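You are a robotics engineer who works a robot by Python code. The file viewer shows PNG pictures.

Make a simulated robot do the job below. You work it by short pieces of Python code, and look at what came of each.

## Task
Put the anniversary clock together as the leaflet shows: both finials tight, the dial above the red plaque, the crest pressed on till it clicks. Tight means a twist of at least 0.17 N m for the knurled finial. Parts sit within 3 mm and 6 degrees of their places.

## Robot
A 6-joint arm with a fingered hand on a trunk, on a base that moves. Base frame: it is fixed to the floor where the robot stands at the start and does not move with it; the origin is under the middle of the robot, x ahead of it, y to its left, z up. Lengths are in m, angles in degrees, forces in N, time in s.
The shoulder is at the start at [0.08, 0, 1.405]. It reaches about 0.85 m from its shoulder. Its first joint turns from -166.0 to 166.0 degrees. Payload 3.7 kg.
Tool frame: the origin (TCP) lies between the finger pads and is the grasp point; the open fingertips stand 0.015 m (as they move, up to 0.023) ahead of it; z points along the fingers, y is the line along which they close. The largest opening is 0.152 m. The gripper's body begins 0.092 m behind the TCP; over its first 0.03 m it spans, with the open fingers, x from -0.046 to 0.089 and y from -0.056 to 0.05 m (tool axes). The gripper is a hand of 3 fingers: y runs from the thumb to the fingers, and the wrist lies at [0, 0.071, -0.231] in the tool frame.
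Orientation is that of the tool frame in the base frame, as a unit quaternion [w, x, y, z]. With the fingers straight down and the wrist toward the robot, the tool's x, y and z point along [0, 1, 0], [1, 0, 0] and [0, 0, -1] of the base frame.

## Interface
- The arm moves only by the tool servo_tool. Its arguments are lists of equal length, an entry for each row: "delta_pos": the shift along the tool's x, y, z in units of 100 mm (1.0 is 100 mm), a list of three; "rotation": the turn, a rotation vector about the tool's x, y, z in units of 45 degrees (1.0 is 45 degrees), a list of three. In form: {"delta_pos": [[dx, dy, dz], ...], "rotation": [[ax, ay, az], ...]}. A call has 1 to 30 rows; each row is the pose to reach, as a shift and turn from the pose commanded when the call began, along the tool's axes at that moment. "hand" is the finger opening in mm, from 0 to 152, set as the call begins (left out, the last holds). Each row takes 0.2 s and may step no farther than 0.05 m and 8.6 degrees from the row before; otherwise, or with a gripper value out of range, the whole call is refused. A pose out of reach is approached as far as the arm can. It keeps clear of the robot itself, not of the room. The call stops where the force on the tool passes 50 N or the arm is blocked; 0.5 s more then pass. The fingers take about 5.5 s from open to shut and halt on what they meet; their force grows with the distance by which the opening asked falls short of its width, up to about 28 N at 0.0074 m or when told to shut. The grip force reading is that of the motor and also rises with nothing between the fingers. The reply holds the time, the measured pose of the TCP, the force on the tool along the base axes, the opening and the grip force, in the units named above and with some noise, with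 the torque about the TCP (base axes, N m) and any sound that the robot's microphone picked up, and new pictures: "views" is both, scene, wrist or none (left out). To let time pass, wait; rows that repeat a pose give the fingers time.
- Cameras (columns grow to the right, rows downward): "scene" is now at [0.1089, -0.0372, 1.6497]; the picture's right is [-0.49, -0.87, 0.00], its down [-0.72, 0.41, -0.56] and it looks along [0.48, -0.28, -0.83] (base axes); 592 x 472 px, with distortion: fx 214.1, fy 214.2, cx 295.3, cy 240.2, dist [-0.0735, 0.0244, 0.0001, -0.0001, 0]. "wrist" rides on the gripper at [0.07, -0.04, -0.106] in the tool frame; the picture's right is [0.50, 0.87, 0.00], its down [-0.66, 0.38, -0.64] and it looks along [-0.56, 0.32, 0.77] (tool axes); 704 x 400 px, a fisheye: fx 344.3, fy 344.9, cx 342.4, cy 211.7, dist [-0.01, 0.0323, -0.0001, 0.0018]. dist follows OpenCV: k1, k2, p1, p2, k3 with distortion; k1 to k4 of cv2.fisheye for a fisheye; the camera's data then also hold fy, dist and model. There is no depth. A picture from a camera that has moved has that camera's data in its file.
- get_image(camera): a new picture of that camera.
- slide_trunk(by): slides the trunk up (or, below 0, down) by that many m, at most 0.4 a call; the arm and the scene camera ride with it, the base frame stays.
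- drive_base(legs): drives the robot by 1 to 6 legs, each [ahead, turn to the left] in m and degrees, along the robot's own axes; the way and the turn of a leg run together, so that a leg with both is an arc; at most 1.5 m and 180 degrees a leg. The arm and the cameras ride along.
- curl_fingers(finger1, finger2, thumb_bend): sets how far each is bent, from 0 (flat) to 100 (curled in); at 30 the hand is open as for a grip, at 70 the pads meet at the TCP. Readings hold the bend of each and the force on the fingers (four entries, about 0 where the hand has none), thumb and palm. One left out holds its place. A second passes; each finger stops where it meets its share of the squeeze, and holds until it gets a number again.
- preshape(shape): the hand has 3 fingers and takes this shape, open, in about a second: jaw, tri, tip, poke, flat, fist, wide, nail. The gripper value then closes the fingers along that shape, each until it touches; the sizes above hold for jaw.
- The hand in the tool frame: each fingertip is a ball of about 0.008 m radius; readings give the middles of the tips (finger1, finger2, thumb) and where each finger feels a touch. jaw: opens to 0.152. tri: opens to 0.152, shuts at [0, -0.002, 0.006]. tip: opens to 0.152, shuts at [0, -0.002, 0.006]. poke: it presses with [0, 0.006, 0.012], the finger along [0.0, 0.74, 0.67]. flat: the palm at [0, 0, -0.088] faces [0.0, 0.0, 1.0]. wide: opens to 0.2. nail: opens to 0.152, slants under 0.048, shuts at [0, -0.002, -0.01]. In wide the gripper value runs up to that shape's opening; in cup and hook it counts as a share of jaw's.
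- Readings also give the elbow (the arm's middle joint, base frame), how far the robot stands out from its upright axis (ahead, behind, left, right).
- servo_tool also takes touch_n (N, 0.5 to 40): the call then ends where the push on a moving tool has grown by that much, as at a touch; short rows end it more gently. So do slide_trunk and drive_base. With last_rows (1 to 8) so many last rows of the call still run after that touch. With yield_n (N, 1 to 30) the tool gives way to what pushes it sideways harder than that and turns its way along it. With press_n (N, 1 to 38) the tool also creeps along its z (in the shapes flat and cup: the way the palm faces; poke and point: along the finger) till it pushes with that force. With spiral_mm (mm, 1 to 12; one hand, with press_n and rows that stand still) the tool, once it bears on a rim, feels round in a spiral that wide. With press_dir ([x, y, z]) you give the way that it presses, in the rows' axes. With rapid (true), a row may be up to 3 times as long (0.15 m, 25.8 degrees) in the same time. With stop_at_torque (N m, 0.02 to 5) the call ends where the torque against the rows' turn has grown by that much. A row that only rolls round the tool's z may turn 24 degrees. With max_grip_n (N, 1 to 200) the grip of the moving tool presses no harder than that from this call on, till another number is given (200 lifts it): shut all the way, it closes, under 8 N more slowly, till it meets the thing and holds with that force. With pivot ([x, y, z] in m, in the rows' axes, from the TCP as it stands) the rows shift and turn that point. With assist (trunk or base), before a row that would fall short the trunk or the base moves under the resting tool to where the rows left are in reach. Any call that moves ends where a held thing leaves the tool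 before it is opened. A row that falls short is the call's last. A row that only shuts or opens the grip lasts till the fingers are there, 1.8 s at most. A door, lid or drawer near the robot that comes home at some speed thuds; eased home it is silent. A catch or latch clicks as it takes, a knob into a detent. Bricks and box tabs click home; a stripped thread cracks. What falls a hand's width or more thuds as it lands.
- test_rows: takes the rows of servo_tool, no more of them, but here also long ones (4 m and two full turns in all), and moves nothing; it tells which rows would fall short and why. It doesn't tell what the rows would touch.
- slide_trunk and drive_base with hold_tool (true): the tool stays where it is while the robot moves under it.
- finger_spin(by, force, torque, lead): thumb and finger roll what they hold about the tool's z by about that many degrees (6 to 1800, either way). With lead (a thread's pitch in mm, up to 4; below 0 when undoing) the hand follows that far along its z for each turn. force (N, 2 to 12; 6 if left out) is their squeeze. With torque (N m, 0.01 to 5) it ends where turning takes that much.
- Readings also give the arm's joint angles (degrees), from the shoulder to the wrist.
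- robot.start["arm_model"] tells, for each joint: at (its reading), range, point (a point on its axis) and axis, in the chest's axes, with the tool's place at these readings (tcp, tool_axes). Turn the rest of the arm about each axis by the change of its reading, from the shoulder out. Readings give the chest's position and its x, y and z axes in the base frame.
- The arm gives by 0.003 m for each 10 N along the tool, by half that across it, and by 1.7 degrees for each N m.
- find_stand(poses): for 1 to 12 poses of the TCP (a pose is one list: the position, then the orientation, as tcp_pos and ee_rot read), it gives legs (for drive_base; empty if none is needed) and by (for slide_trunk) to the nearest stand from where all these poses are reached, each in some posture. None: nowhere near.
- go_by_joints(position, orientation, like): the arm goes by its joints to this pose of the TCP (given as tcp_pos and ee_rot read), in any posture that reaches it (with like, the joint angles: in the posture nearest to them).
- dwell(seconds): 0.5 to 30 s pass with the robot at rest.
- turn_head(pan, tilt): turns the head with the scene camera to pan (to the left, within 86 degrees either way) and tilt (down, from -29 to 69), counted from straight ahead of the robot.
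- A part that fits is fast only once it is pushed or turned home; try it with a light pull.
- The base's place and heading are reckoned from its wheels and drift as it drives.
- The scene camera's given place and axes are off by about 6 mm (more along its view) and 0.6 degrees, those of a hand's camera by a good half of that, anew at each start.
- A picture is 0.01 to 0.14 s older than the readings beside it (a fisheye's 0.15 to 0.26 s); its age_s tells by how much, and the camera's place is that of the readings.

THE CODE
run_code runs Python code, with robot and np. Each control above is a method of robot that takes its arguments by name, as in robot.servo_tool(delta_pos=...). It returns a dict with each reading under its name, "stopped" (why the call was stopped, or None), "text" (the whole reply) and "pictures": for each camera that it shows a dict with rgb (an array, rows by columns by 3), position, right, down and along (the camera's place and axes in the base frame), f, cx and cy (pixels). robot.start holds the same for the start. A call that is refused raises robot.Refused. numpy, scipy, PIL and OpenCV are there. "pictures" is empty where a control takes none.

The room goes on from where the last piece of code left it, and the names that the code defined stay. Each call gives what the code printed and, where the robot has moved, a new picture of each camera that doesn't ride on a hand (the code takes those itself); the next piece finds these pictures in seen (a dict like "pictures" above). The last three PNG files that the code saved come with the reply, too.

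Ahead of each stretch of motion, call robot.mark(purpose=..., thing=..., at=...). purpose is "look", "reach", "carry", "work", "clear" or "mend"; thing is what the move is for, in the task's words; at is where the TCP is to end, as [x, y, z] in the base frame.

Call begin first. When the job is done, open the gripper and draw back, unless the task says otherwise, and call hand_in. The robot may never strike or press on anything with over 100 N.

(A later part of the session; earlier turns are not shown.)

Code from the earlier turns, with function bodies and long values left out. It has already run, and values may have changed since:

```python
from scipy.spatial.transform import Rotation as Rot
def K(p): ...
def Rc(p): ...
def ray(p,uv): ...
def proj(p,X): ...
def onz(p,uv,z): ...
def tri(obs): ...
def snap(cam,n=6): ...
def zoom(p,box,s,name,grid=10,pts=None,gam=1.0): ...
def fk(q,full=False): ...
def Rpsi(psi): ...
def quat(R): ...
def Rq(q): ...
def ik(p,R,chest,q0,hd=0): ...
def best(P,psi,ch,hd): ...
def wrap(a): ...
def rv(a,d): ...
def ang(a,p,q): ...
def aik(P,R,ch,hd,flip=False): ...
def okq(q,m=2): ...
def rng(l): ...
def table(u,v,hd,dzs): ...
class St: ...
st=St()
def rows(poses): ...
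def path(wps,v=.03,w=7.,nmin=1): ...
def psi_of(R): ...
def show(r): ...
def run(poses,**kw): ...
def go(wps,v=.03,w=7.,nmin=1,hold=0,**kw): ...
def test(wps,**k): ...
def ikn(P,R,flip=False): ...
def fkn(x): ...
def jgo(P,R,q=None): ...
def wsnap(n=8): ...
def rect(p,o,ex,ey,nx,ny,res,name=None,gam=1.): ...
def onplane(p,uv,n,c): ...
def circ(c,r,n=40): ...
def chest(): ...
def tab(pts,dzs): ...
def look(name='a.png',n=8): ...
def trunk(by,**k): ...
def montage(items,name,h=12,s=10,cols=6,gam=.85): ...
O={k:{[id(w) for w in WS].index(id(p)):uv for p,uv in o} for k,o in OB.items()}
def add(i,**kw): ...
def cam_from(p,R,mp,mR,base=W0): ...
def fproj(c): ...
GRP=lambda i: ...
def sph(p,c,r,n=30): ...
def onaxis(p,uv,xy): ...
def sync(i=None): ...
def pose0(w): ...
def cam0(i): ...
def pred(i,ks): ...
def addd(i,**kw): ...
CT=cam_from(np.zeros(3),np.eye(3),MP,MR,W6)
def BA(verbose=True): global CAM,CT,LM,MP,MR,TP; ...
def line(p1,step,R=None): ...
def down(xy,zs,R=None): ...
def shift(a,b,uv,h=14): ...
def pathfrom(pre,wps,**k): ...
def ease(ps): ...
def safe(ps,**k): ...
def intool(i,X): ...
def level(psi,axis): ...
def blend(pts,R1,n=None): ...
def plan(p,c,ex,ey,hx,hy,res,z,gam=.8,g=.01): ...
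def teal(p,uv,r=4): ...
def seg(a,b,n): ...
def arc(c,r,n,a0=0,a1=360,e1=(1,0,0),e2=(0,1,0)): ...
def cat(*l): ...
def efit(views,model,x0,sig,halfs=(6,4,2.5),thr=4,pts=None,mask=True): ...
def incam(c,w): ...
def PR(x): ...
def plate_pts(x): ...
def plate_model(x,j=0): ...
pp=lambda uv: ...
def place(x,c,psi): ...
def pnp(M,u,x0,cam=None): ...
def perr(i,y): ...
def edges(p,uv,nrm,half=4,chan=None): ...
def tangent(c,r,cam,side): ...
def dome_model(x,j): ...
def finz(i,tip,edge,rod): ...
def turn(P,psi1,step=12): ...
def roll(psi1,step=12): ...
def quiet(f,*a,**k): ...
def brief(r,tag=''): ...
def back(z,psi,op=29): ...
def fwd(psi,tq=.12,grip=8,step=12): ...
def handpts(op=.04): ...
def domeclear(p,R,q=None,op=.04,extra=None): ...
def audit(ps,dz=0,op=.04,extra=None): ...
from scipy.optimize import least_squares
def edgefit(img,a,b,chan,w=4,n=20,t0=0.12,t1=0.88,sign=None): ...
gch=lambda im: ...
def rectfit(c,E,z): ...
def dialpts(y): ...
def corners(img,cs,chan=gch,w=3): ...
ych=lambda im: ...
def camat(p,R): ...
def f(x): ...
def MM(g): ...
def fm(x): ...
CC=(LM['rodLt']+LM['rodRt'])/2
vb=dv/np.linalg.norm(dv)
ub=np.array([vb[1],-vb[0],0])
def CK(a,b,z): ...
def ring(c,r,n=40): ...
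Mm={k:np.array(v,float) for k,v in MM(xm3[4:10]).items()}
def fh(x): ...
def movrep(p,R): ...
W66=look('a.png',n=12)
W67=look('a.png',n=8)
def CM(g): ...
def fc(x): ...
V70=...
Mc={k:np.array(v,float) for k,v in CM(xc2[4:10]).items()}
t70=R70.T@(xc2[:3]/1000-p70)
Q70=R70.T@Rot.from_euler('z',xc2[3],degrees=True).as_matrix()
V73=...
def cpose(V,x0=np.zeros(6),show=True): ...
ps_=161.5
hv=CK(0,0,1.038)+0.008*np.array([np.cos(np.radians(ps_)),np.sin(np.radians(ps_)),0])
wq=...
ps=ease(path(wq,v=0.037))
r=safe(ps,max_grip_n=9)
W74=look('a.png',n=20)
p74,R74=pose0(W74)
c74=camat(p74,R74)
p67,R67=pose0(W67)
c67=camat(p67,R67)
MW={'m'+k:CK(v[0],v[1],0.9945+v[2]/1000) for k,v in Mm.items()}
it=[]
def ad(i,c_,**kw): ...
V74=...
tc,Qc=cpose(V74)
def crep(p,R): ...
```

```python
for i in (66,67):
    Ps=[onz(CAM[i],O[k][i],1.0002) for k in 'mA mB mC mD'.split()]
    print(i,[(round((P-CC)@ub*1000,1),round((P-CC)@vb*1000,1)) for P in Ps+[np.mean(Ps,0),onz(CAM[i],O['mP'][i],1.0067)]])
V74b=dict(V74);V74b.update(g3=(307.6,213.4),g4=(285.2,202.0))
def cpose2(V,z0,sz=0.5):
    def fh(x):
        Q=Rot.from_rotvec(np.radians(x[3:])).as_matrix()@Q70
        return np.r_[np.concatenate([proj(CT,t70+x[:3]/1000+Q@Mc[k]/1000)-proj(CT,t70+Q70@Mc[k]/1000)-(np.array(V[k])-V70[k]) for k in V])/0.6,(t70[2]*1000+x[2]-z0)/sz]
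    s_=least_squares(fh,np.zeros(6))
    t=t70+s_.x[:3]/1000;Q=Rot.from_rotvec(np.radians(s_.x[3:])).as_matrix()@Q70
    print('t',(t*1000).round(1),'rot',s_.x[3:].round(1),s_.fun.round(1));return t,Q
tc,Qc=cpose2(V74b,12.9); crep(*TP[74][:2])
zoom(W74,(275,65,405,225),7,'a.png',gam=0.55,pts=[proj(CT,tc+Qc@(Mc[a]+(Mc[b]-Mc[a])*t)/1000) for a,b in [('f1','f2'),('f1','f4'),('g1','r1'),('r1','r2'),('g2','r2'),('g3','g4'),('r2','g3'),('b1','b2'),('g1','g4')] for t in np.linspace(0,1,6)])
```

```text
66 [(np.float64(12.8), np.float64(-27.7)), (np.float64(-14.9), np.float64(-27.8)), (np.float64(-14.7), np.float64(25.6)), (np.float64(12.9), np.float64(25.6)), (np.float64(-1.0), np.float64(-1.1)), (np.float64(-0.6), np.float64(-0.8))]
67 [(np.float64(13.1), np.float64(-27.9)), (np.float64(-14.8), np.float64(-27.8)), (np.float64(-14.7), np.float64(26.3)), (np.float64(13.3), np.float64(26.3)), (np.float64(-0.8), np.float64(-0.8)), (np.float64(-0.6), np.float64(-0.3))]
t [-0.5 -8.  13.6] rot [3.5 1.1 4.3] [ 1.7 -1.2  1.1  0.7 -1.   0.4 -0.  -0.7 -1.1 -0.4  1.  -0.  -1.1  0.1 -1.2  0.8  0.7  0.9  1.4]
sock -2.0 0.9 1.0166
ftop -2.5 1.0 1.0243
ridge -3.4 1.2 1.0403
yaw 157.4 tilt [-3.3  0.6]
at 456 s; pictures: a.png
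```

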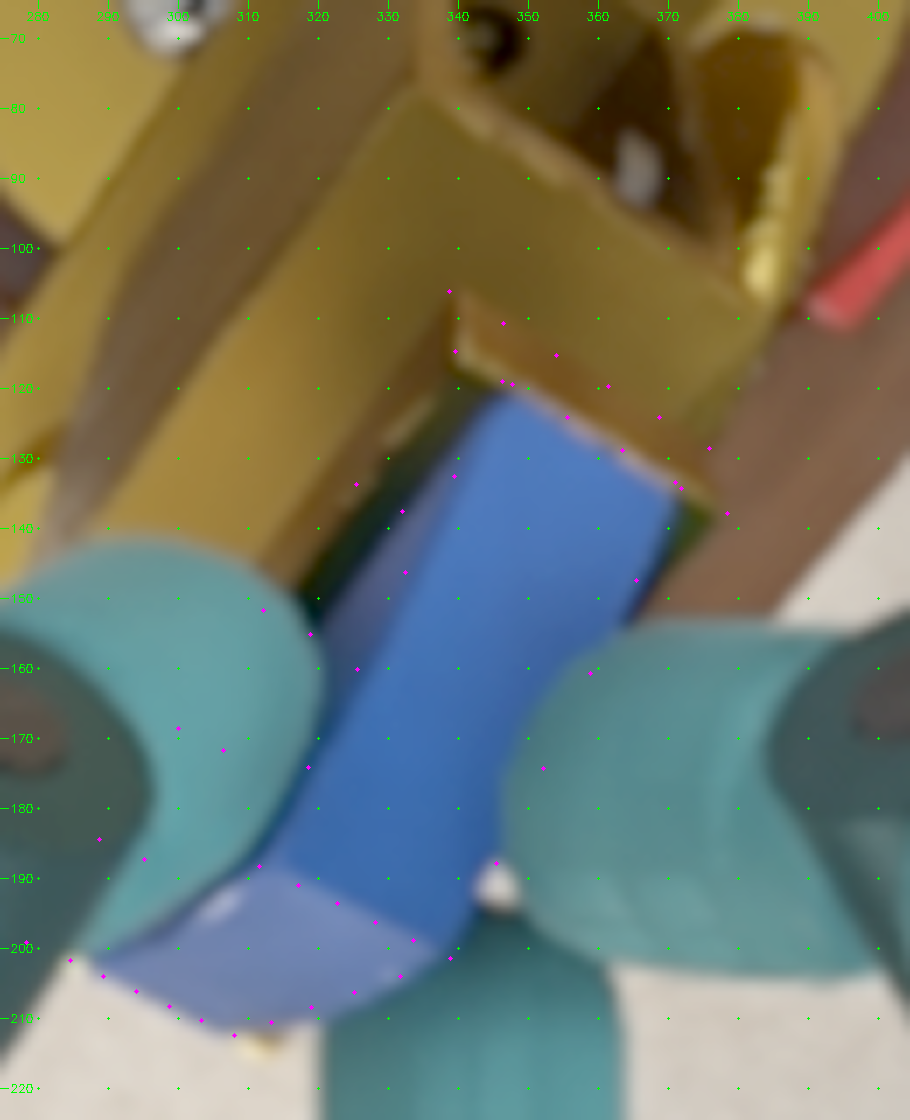

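```python
sync(74)
def ctarget(z,frac=1.0):
    Qw=Rot.from_euler('z',156.95,degrees=True).as_matrix()
    Rn=Qw@Qc.T
    dr=Rot.from_matrix(Rn@st.R.T).as_rotvec(); Rn=Rot.from_rotvec(dr*frac).as_matrix()@st.R
    return CK(-0.8,-0.8,z)-Rn@(tc+Qc@np.array([0,0,-.0077])),Rn
pt,Rn=ctarget(1.0100,0.9)
print(pt-st.p)
r=run(ease(path([(pt,Rn)],v=0.003,w=1.2)),touch_n=3)
print(r['finger forces'],r['fingertips'])
W75=look('a.png',n=20)
p75,R75=pose0(W75);c75=camat((p75+st.p)/2,Rot.from_matrix([R75,st.R]).mean().as_matrix())
it=[]
for k in 'mA mB pb1 pb2 Pc1 PpR'.split(): it.append((k+'_74',W74,O[k][74]))
for k in 'mA mB pb1 pb2 Pc1 PpR'.split(): it.append((k+'_75',W75,proj(c75,LM[k])))
montage(it,'b.png',h=12,s=10,cols=6,gam=0.7)
zoom(W75,(275,0,415,225),5,'c.png',gam=0.55,pts=list(V74b.values())+[proj(c75,X) for X in ring(CK(0,-50,.931),.012)])
print(proj(c75,LM['rodRt']))
for k,uv in V74b.items(): print(k,shift(W74,W75,uv,7))
```

```text
[ 0.0014 -0.0026 -0.0062]
t 457.3 stop: None tcp [0.5965, -0.0276, 1.0318] psi 161.2 tilt [-2.66  1.75] F [-0.6, -0.3, -0.4] T [0.04, -0.03, 0.01] w 0.0145 g 8.9 q [-50.7, 35.2, 0.0, 73.7, -21.8, -79.0, -142.8] chest [0.0139, -0.1349, 1.4717] {'touch': [[0.0102, -0.0004, 0.0054], [-0.0096, 0.0003, 0.0131], [-0.0001, -0.014, 0.0086]], "joints allow a turn about the tool's z of": [70.0, -20.0]}
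[6.4, 8.7, 0.0, 0.0, 16.0, 0.0] [[0.0092, 0.0047, 0.0031], [-0.0091, 0.0066, 0.0053], [0.0004, -0.0193, 0.0069]]
W 75 cam-tcp [ 0.0723 -0.0409 -0.1045] cam-cmd [ 0.0714 -0.0424 -0.1048] tcp-cmd [0.0017 0.0003 0.0001] tips [[0.0092, 0.0047, 0.0031], [-0.0091, 0.0066, 0.0053], [0.0004, -0.0193, 0.0069]]
[371.3294  27.5239]
f1 (array([0.47, 0.65]), 0.888)
f2 (array([-0.42, -0.07]), 0.912)
b1 (array([-0.46, -0.32]), 0.878)
g1 (array([0.3 , 0.34]), 0.933)
g2 (array([-0.07,  0.4 ]), 0.94)
g3 (array([-0.27, -0.15]), 0.999)
g4 (array([-0.03,  0.17]), 0.997)
r1 (array([-0.01,  0.21]), 0.995)
r2 (array([-0.08,  0.06]), 0.998)
at 457 s; pictures: scene, a.png, b.png, c.png
```

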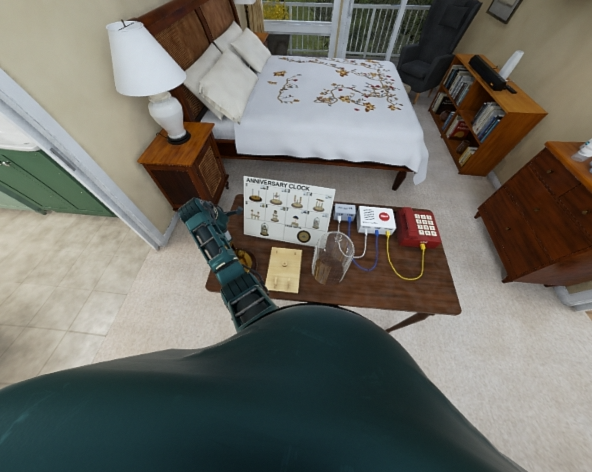

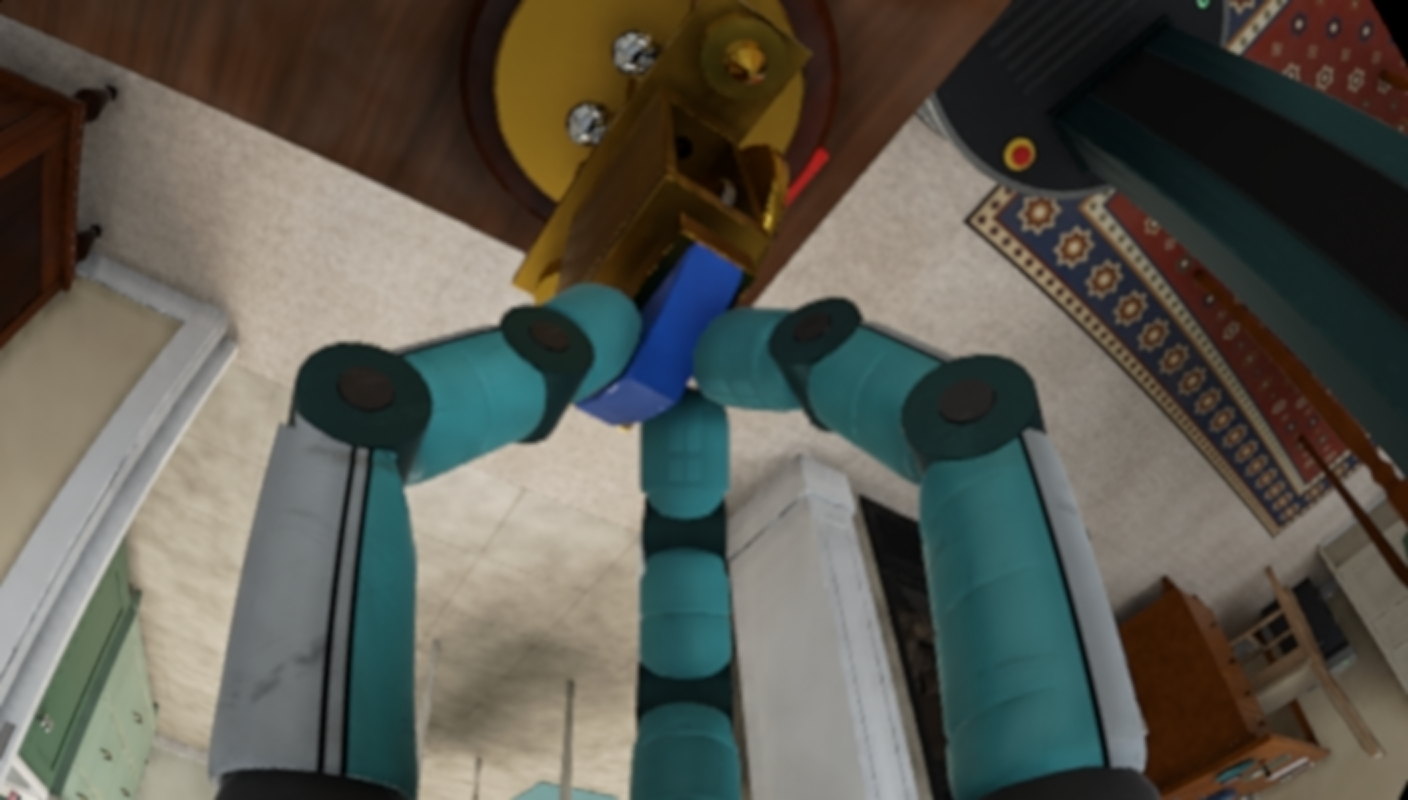

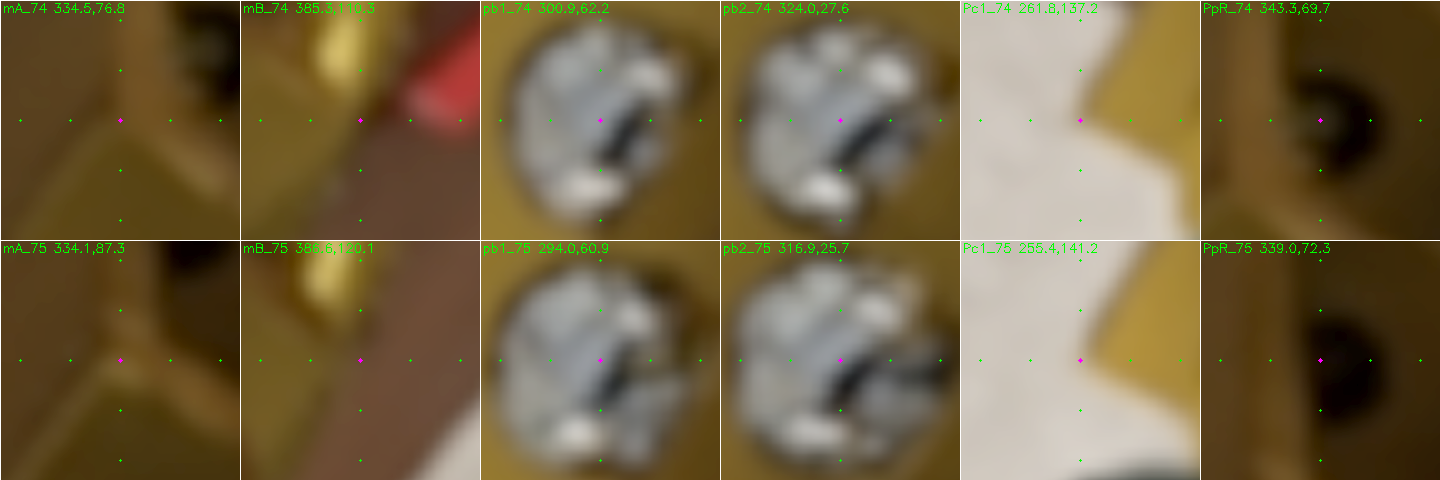

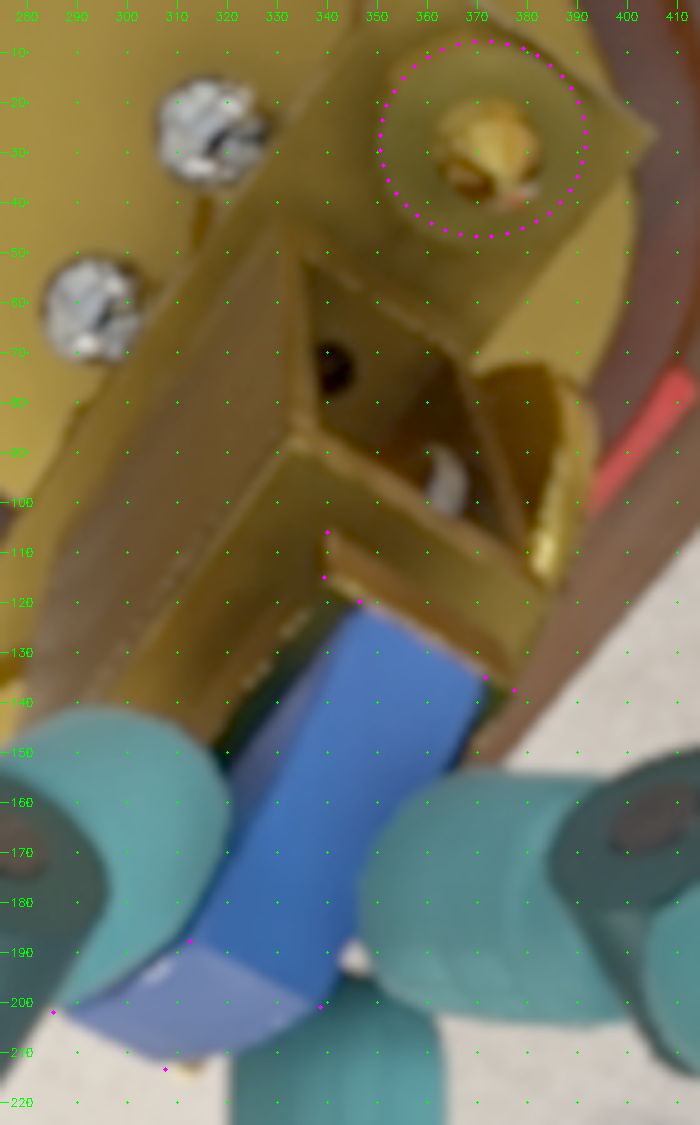

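```python
MW={}
ad(75,c75,mA=(-.4,-.6),mB=(-.6,-.5),pb1=(-.3,.3),pb2=(-.2,0),Pc1=(.2,.2),PpR=(.2,.4),rodRt=(-.3,-.3))
BA('mA mB'); sync(75); crep(st.p,st.R)
W_=st.p+st.R@(tc+Qc@np.array([0,0,-.0077])); cor=CK(-.8,-.8,0)-W_; cor[2]=0; print(cor)
assert np.linalg.norm(cor)<0.002
zoff=st.p[2]-W_[2]; print('zoff',zoff)
robot.mark(purpose='work',thing='crest',at=[float(st.p[0]+cor[0]),float(st.p[1]+cor[1]),float(1.0002+zoff)])
xyC=(st.p+cor)[:2]; RC=st.R.copy()
zs=np.array([1.009,1.008,1.007,1.006,1.005,1.004,1.003,1.002,1.001,1.000,0.999,0.998])+zoff
r=run(down(xyC,zs,RC),touch_n=5)
print(r['finger forces'],r['fingertips'],r['tcp_pos'][2]-zoff)
W76=look('a.png',n=16)
zoom(W76,(275,60,415,225),6,'b.png',gam=0.55,pts=list(V74b.values()))
for k,uv in V74b.items(): print(k,shift(W75,W76,uv,7))
```

```text
rms px 0.29 mount [ 0.0698 -0.0409 -0.1058] sd mm [0.3 0.3 1.8] rot [ 0.   -0.19  0.15]
bad [('rodRb', 9, array([ 1.2, -0.4])), ('leafBL', 37, array([-1.2,  0.3]))]
 v 67 [ 0.6078 -0.0312  1.0262] dp [ 0.6 -0.4 -0.9] dr [-0.05 -0.1  -0.06] tilt [ 0.33 -0.08] psi 98.57 p-cmd [-0.8 -0.4 -1.4]
 v 74 [ 0.5935 -0.0253  1.0379] dp [ 0.1 -0.  -0.3] dr [ 0.07  0.29 -0.06] tilt [-0.24  0.17] psi 161.57 p-cmd [-1.8  1.2 -0.1]
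 v 75 [ 0.5952 -0.0282  1.0316] dp [-0.5  0.4  0.2] dr [-0.05  0.03 -0.07] tilt [-2.72  1.75] psi 161.21 p-cmd [ 0.4 -0.3 -0.1]
  mA [ 0.6039 -0.0597  1.    ] [0.3 0.3 1.9]
  mB [ 0.5785 -0.0488  0.9997] [0.3 0.3 1.9]
sock -0.3 -0.9 1.0099
ftop -0.3 -0.9 1.0176
ridge -0.4 -0.8 1.0336
yaw 157.0 tilt [-0.4  0.1]
[-0.0004  0.0003  0.    ]
zoff 0.02170505716248039
t 460.2 stop: None tcp [0.5961, -0.0275, 1.0203] psi 161.4 tilt [-2.67  1.75] F [0.9, -0.3, 0.6] T [-0.09, -0.02, -0.01] w 0.0145 g 9.2 q [-50.9, 34.8, 0.0, 72.2, -22.1, -77.2, -141.9] chest [0.0139, -0.1347, 1.4717] {'touch': [[0.0089, -0.0008, 0.0069], [-0.0107, -0.0005, 0.0127], [-0.0003, -0.0138, 0.0081]], "joints allow a turn about the tool's z of": [70.0, -20.0], 'heard': 'snap'}
[9.8, 6.9, 0.0, 0.1, 16.6, 0.0] [[0.0092, 0.0047, 0.0031], [-0.0091, 0.0066, 0.0053], [0.0004, -0.0193, 0.0069]] 0.9985949428375196
W 76 cam-tcp [ 0.072  -0.0392 -0.1062] cam-cmd [ 0.0712 -0.0405 -0.1069] tcp-cmd [0.0013 0.0004 0.0006] tips [[0.0092, 0.0047, 0.0031], [-0.0091, 0.0066, 0.0053], [0.0004, -0.0193, 0.0069]]
f1 (array([-0.61,  0.18]), 0.895)
f2 (array([0.01, 0.01]), 0.894)
b1 (array([-0.14,  5.65]), 0.752)
g1 (array([-0.94, -0.06]), 0.959)
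g2 (array([-0.13, -0.06]), 0.931)
g3 (array([0.29, 0.14]), 1.0)
g4 (array([-0.15,  0.19]), 0.999)
r1 (array([-0.19,  0.66]), 0.99)
r2 (array([-0.03, -0.02]), 0.991)
at 460 s; pictures: scene, a.png, b.png
```

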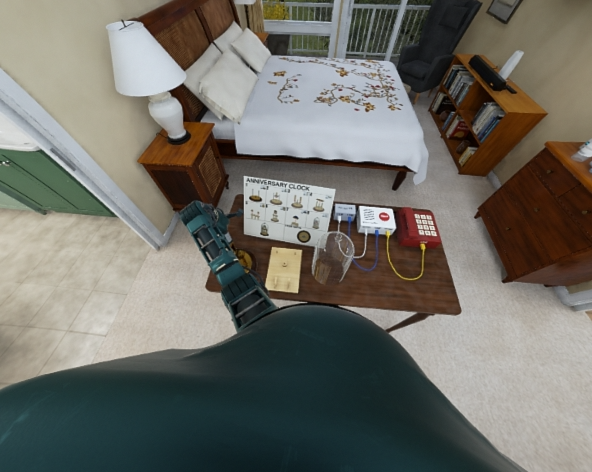

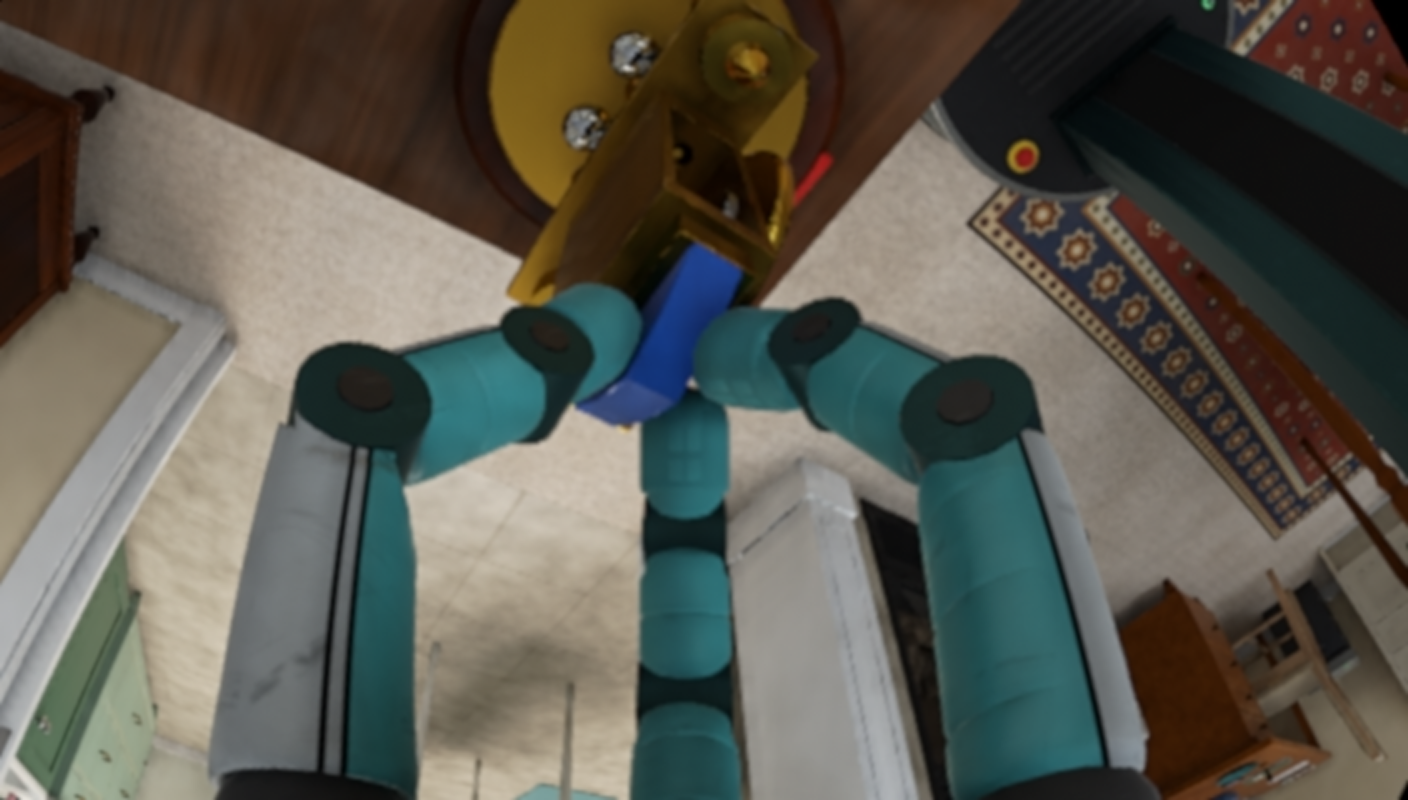

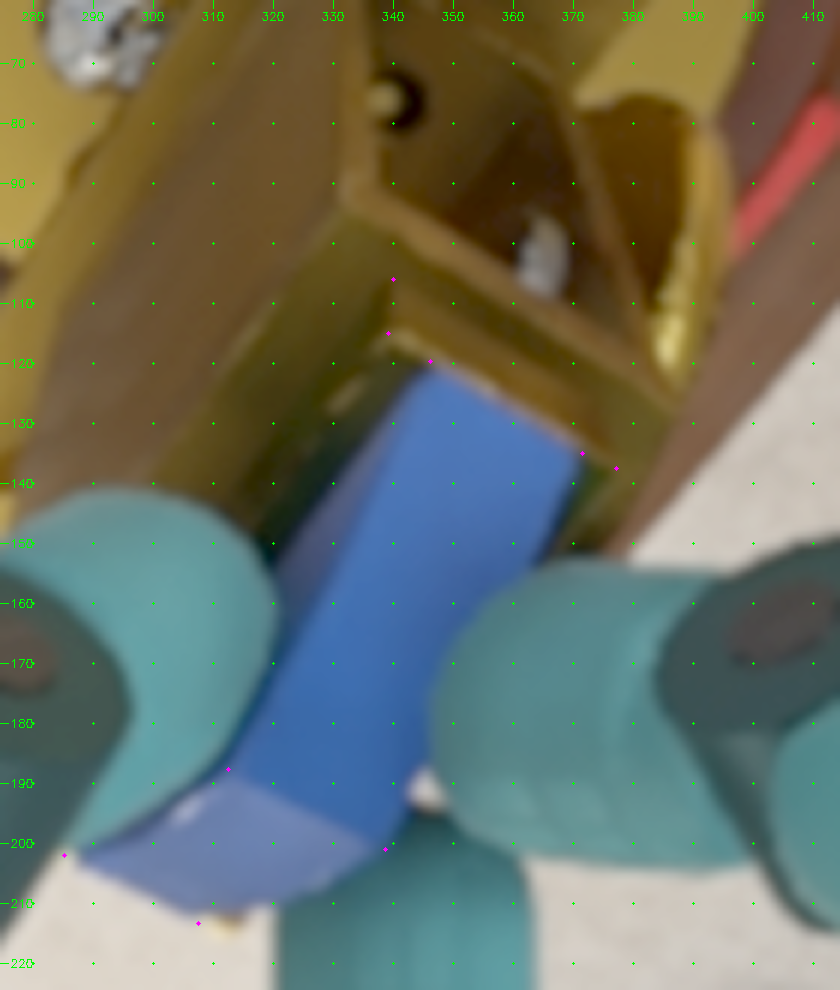

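```python
z0=st.p[2]; pz=st.p.copy()
r=run(down(xyC,[z0-0.0008,z0-0.0016,z0-0.0023,z0-0.0028,z0-0.0028,z0-0.0028],RC),touch_n=14)
print(r['finger forces'],r['fingertips'],r['tcp_pos'][2]-zoff)
W77=look('a.png',n=12)
zoom(W77,(275,60,415,225),6,'b.png',gam=0.55,pts=list(V74b.values()))
for k,uv in V74b.items(): print(k,shift(W76,W77,uv,7))
for uv in [(333,93),(386,120),(340,76),(316,27),(254,146)]: print(uv,shift(W76,W77,uv,9))
```

```text
t 461.9 stop: None tcp [0.5963, -0.0271, 1.0198] psi 161.2 tilt [-2.41  1.79] F [0.1, 0.0, 5.5] T [-0.04, 0.0, 0.01] w 0.0152 g 9.6 q [-51.0, 34.9, 0.0, 71.9, -22.1, -76.8, -141.8] chest [0.0146, -0.1359, 1.4715] {'mean force': [0.02, 0.48, 5.13], 'touch': [[0.0093, -0.0005, 0.006], [-0.0099, 0.0004, 0.0135], [-0.0003, -0.0145, 0.0076]], "joints allow a turn about the tool's z of": [70.0, -20.0]}
[8.4, 9.3, 0.1, 0.0, 18.2, 0.0] [[0.0092, 0.0047, 0.0031], [-0.0091, 0.0066, 0.0053], [0.0004, -0.0193, 0.0069]] 0.9980949428375196
W 77 cam-tcp [ 0.0705 -0.0403 -0.1057] cam-cmd [ 0.0695 -0.0409 -0.1087] tcp-cmd [0.0015 0.0008 0.0029] tips [[0.0092, 0.0047, 0.0031], [-0.0091, 0.0066, 0.0053], [0.0004, -0.0193, 0.0069]]
f1 (array([0.21, 0.77]), 0.946)
f2 (array([0.62, 1.24]), 0.942)
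b1 (array([-1.11, -0.99]), 0.922)
g1 (array([0.2 , 0.72]), 0.979)
g2 (array([0.43, 1.23]), 0.966)
g3 (array([ 1.02, -0.  ]), 0.994)
g4 (array([ 0.17, -0.21]), 0.999)
r1 (array([-0.14,  0.42]), 0.992)
r2 (array([-0.19,  0.74]), 0.983)
(333, 93) (array([1.57, 0.27]), 0.95)
(386, 120) (array([1.55, 0.19]), 0.982)
(340, 76) (array([ 1.54, -0.05]), 0.983)
(316, 27) (array([ 1.16, -0.18]), 0.971)
(254, 146) (array([ 0.7 , -0.11]), 0.996)
at 462 s; pictures: scene, a.png, b.png
```

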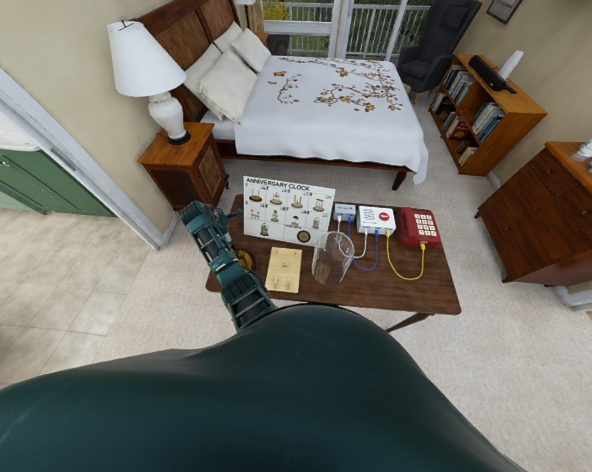

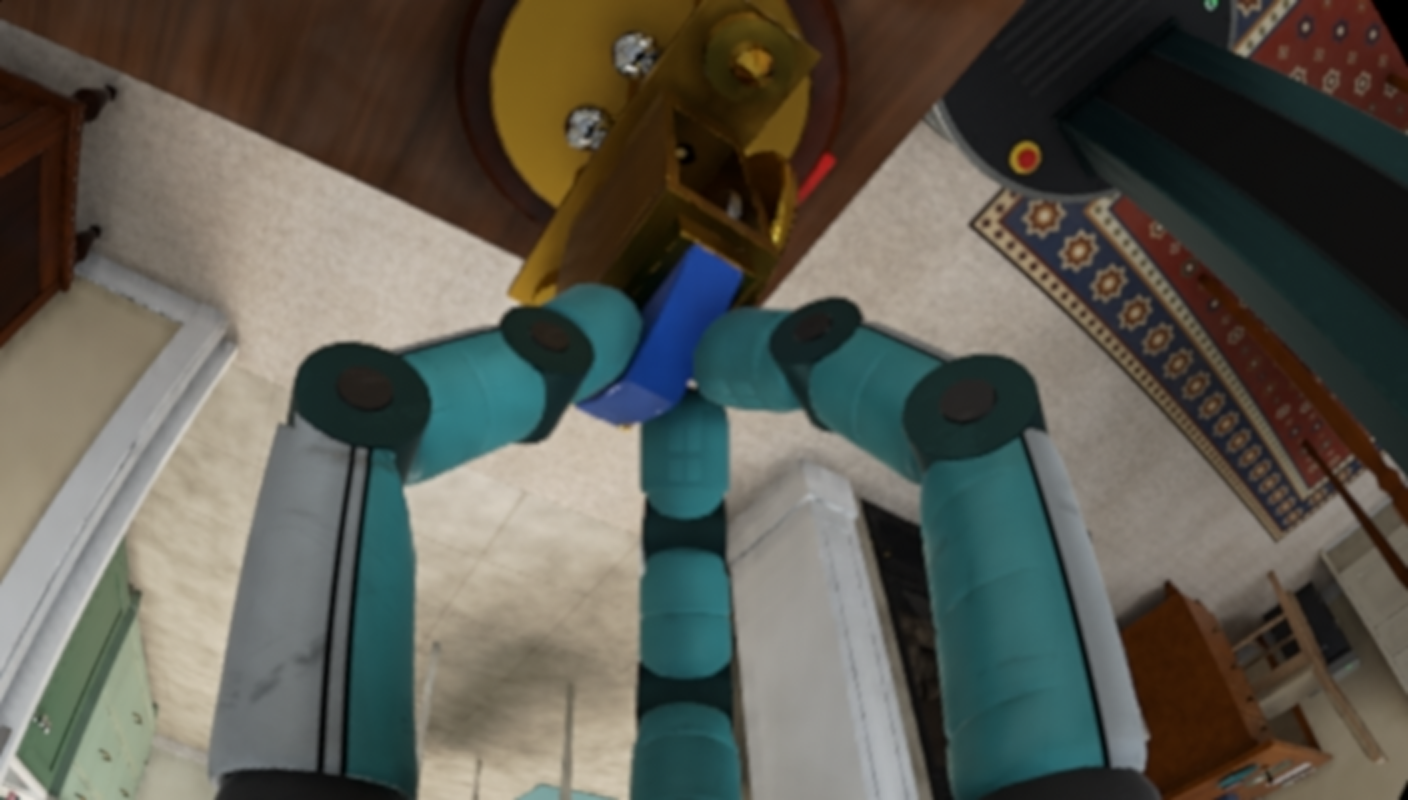

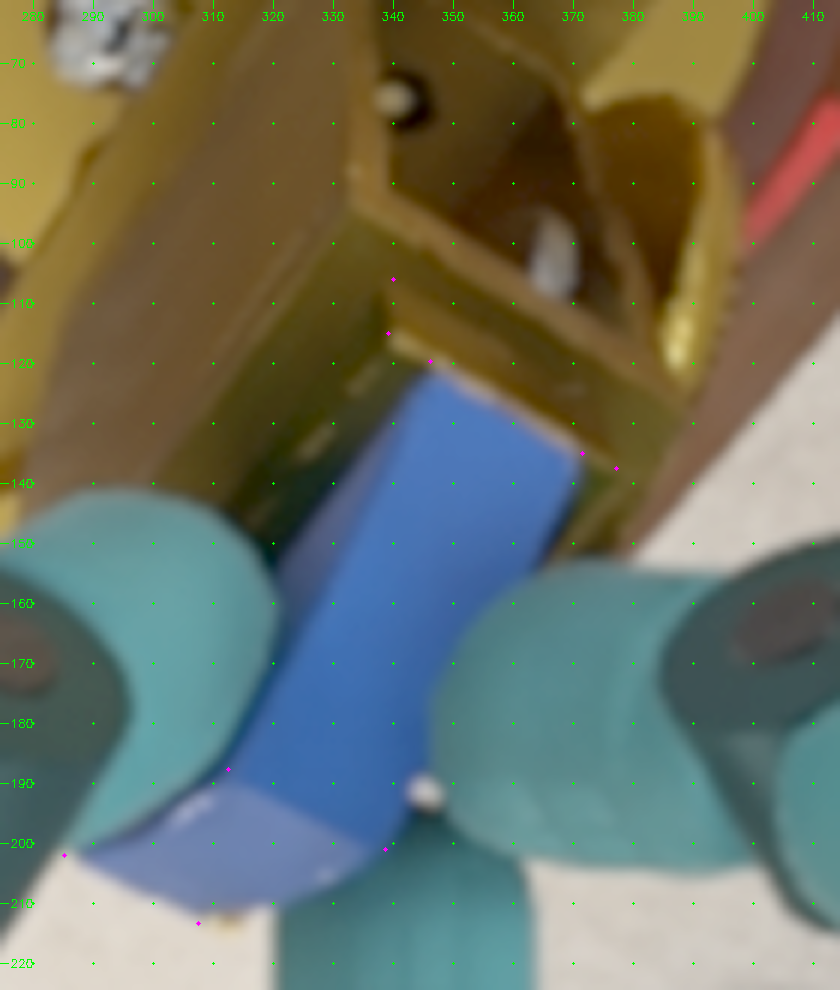

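```python
r=run(down(xyC,[z0-0.0012,z0+0.0002,z0+0.001]+[z0+0.0016]*5,RC))
print(r['finger forces'],r['fingertips'],r['tcp_pos'][2]-zoff)
W78=look('a.png',n=12)
zoom(W78,(275,60,415,225),6,'b.png',gam=0.55,pts=list(V74b.values()))
for k,uv in V74b.items(): print(k,shift(W76,W78,uv,7))
for uv in [(333,93),(386,120),(340,76),(316,27),(254,146)]: print(uv,shift(W76,W78,uv,9))
```

```text
t 464.0 stop: None tcp [0.5962, -0.0276, 1.0203] psi 161.2 tilt [-2.6   1.66] F [0.1, 0.0, -1.4] T [-0.05, 0.01, 0.0] w 0.0148 g 9.2 q [-50.9, 34.9, 0.0, 72.1, -22.1, -77.3, -142.0] chest [0.0153, -0.1351, 1.4721] {'mean force': [0.47, 0.23, -1.44], 'touch': [[0.0103, -0.0017, 0.0051], [-0.0094, -0.0001, 0.0133], [0.0002, -0.0135, 0.0076]], "joints allow a turn about the tool's z of": [70.0, -20.0]}
[7.6, 8.2, 0.1, 0.0, 16.3, 0.0] [[0.0092, 0.0047, 0.0031], [-0.0091, 0.0066, 0.0053], [0.0004, -0.0193, 0.0069]] 0.9985949428375196
W 78 cam-tcp [ 0.0712 -0.0404 -0.105 ] cam-cmd [ 0.0704 -0.0415 -0.1042] tcp-cmd [ 0.0014  0.0003 -0.001 ] tips [[0.0092, 0.0047, 0.0031], [-0.0091, 0.0066, 0.0053], [0.0004, -0.0193, 0.0069]]
f1 (array([0.17, 0.42]), 0.939)
f2 (array([ 0.56, -0.25]), 0.927)
b1 (array([-0.27, -1.14]), 0.916)
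g1 (array([0.21, 0.4 ]), 0.967)
g2 (array([0.19, 0.12]), 0.956)
g3 (array([ 1.25, -0.07]), 0.998)
g4 (array([ 0.25, -0.25]), 0.998)
r1 (array([ 0.28, -0.07]), 0.993)
r2 (array([0.08, 0.15]), 0.994)
(333, 93) (array([ 1.65, -0.05]), 0.919)
(386, 120) (array([ 0.85, -0.21]), 0.982)
(340, 76) (array([0.41, 0.48]), 0.987)
(316, 27) (array([-0.32,  0.39]), 0.921)
(254, 146) (array([-0.15,  0.24]), 0.994)
at 464 s; pictures: scene, a.png, b.png
```

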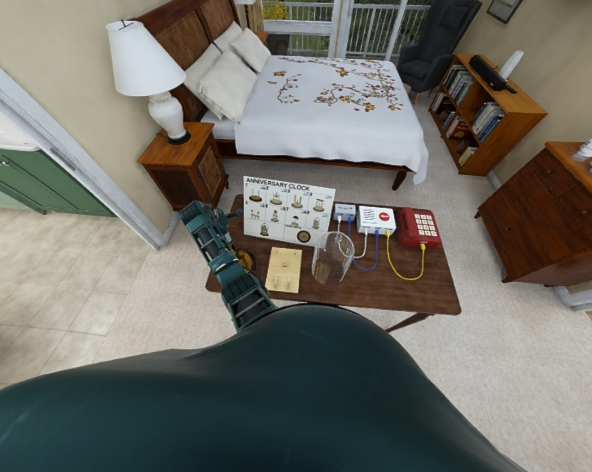

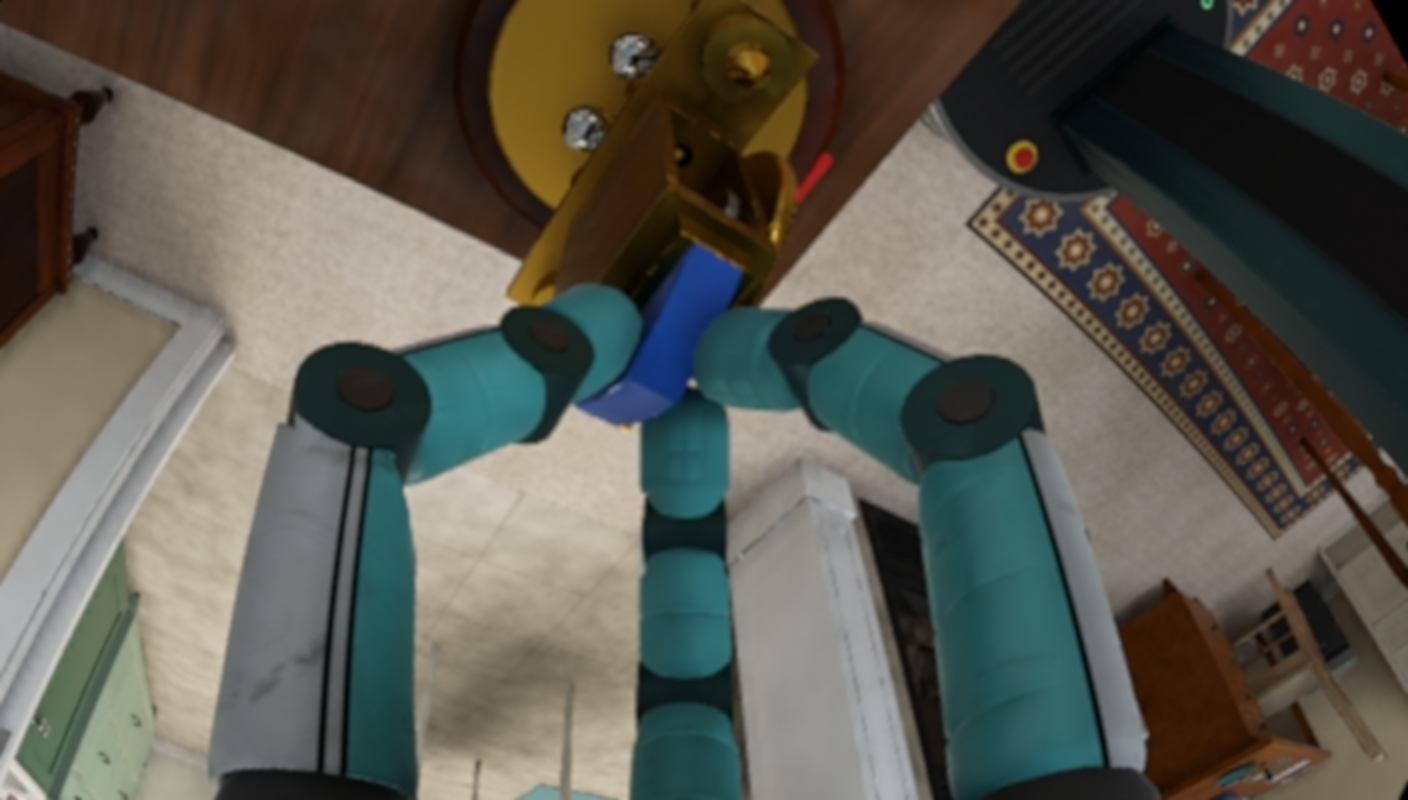

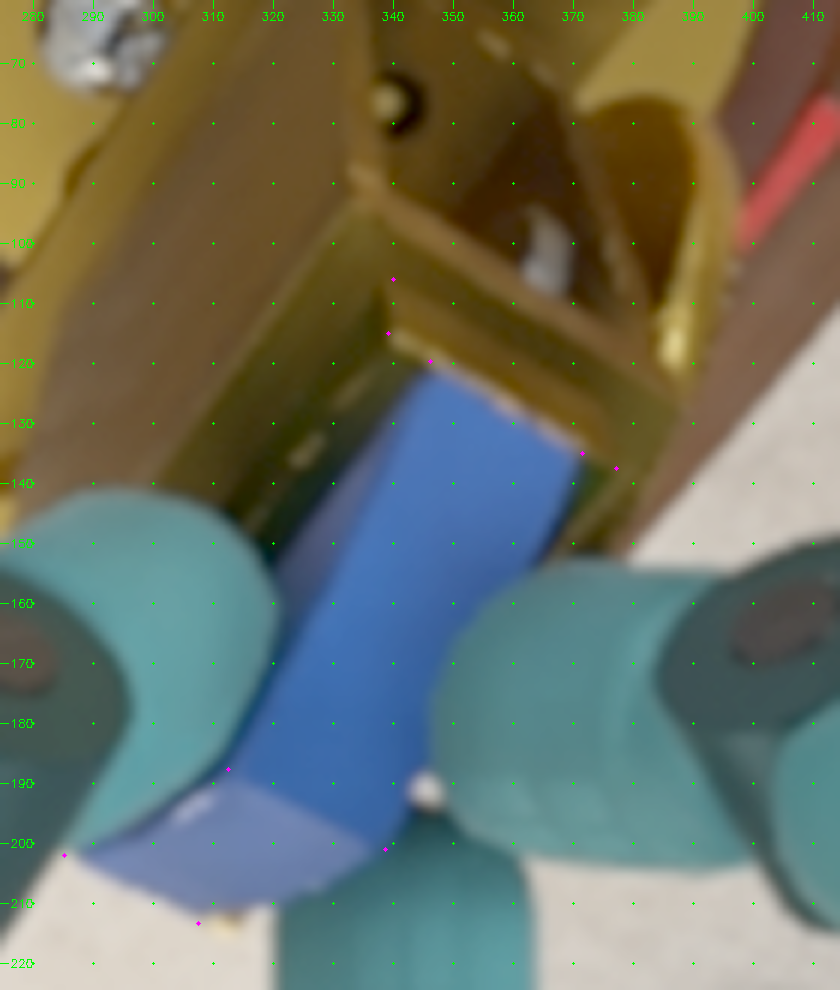

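```python
robot.mark(purpose='clear',thing='crest',at=[float(xyC[0]),float(xyC[1]),1.07])
r=run(down(xyC,[z0+0.0006]*2,RC),hand=52)
print(r['finger forces'],r['gripper_width'])
W79=look('a.png',n=12)
r=run(ease(path([(np.array([xyC[0],xyC[1],1.07]),159)],v=0.016)))
W80=look('b.png',n=16)
zoom(W80,(275,40,415,185),7,'c.png',gam=0.6)
```

```text
t 464.9 stop: None tcp [0.5942, -0.0275, 1.02] psi 161.2 tilt [-2.73  1.85] F [0.3, 0.4, -1.2] T [-0.03, 0.0, -0.02] w 0.0271 g 0.1 q [-50.9, 34.7, 0.0, 72.2, -22.1, -77.1, -141.9] chest [0.0149, -0.1352, 1.4721] {"joints allow a turn about the tool's z of": [70.0, -20.0]}
[0.0, 0.0, 0.0, 0.0, 0.1, 0.0] 0.0271
W 79 cam-tcp [ 0.0705 -0.0415 -0.1046] cam-cmd [ 0.0704 -0.041  -0.1042] tcp-cmd [-0.0006  0.0004 -0.0003] tips [[0.0131, 0.008, 0.0043], [-0.0136, 0.0082, 0.0046], [0.0, -0.025, 0.0062]]
t 466.6 stop: None tcp [0.594, -0.0269, 1.0702] psi 159.1 tilt [0.03 0.16] F [0.0, 0.0, -0.6] T [-0.01, 0.01, -0.01] w 0.0531 g 0.1 q [-52.4, 35.7, 0.0, 80.7, -25.6, -85.0, -142.9] chest [0.0149, -0.1352, 1.4721] {"joints allow a turn about the tool's z of": [90.0, -30.0]}
W 80 cam-tcp [ 0.0708 -0.0417 -0.1042] cam-cmd [ 0.0704 -0.0408 -0.1042] tcp-cmd [-0.0008  0.001   0.0002] tips [[0.0294, 0.0172, 0.0064], [-0.0287, 0.0165, 0.0065], [0.0002, -0.0343, 0.0055]]
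at 467 s; pictures: scene, a.png, b.png, c.png
```

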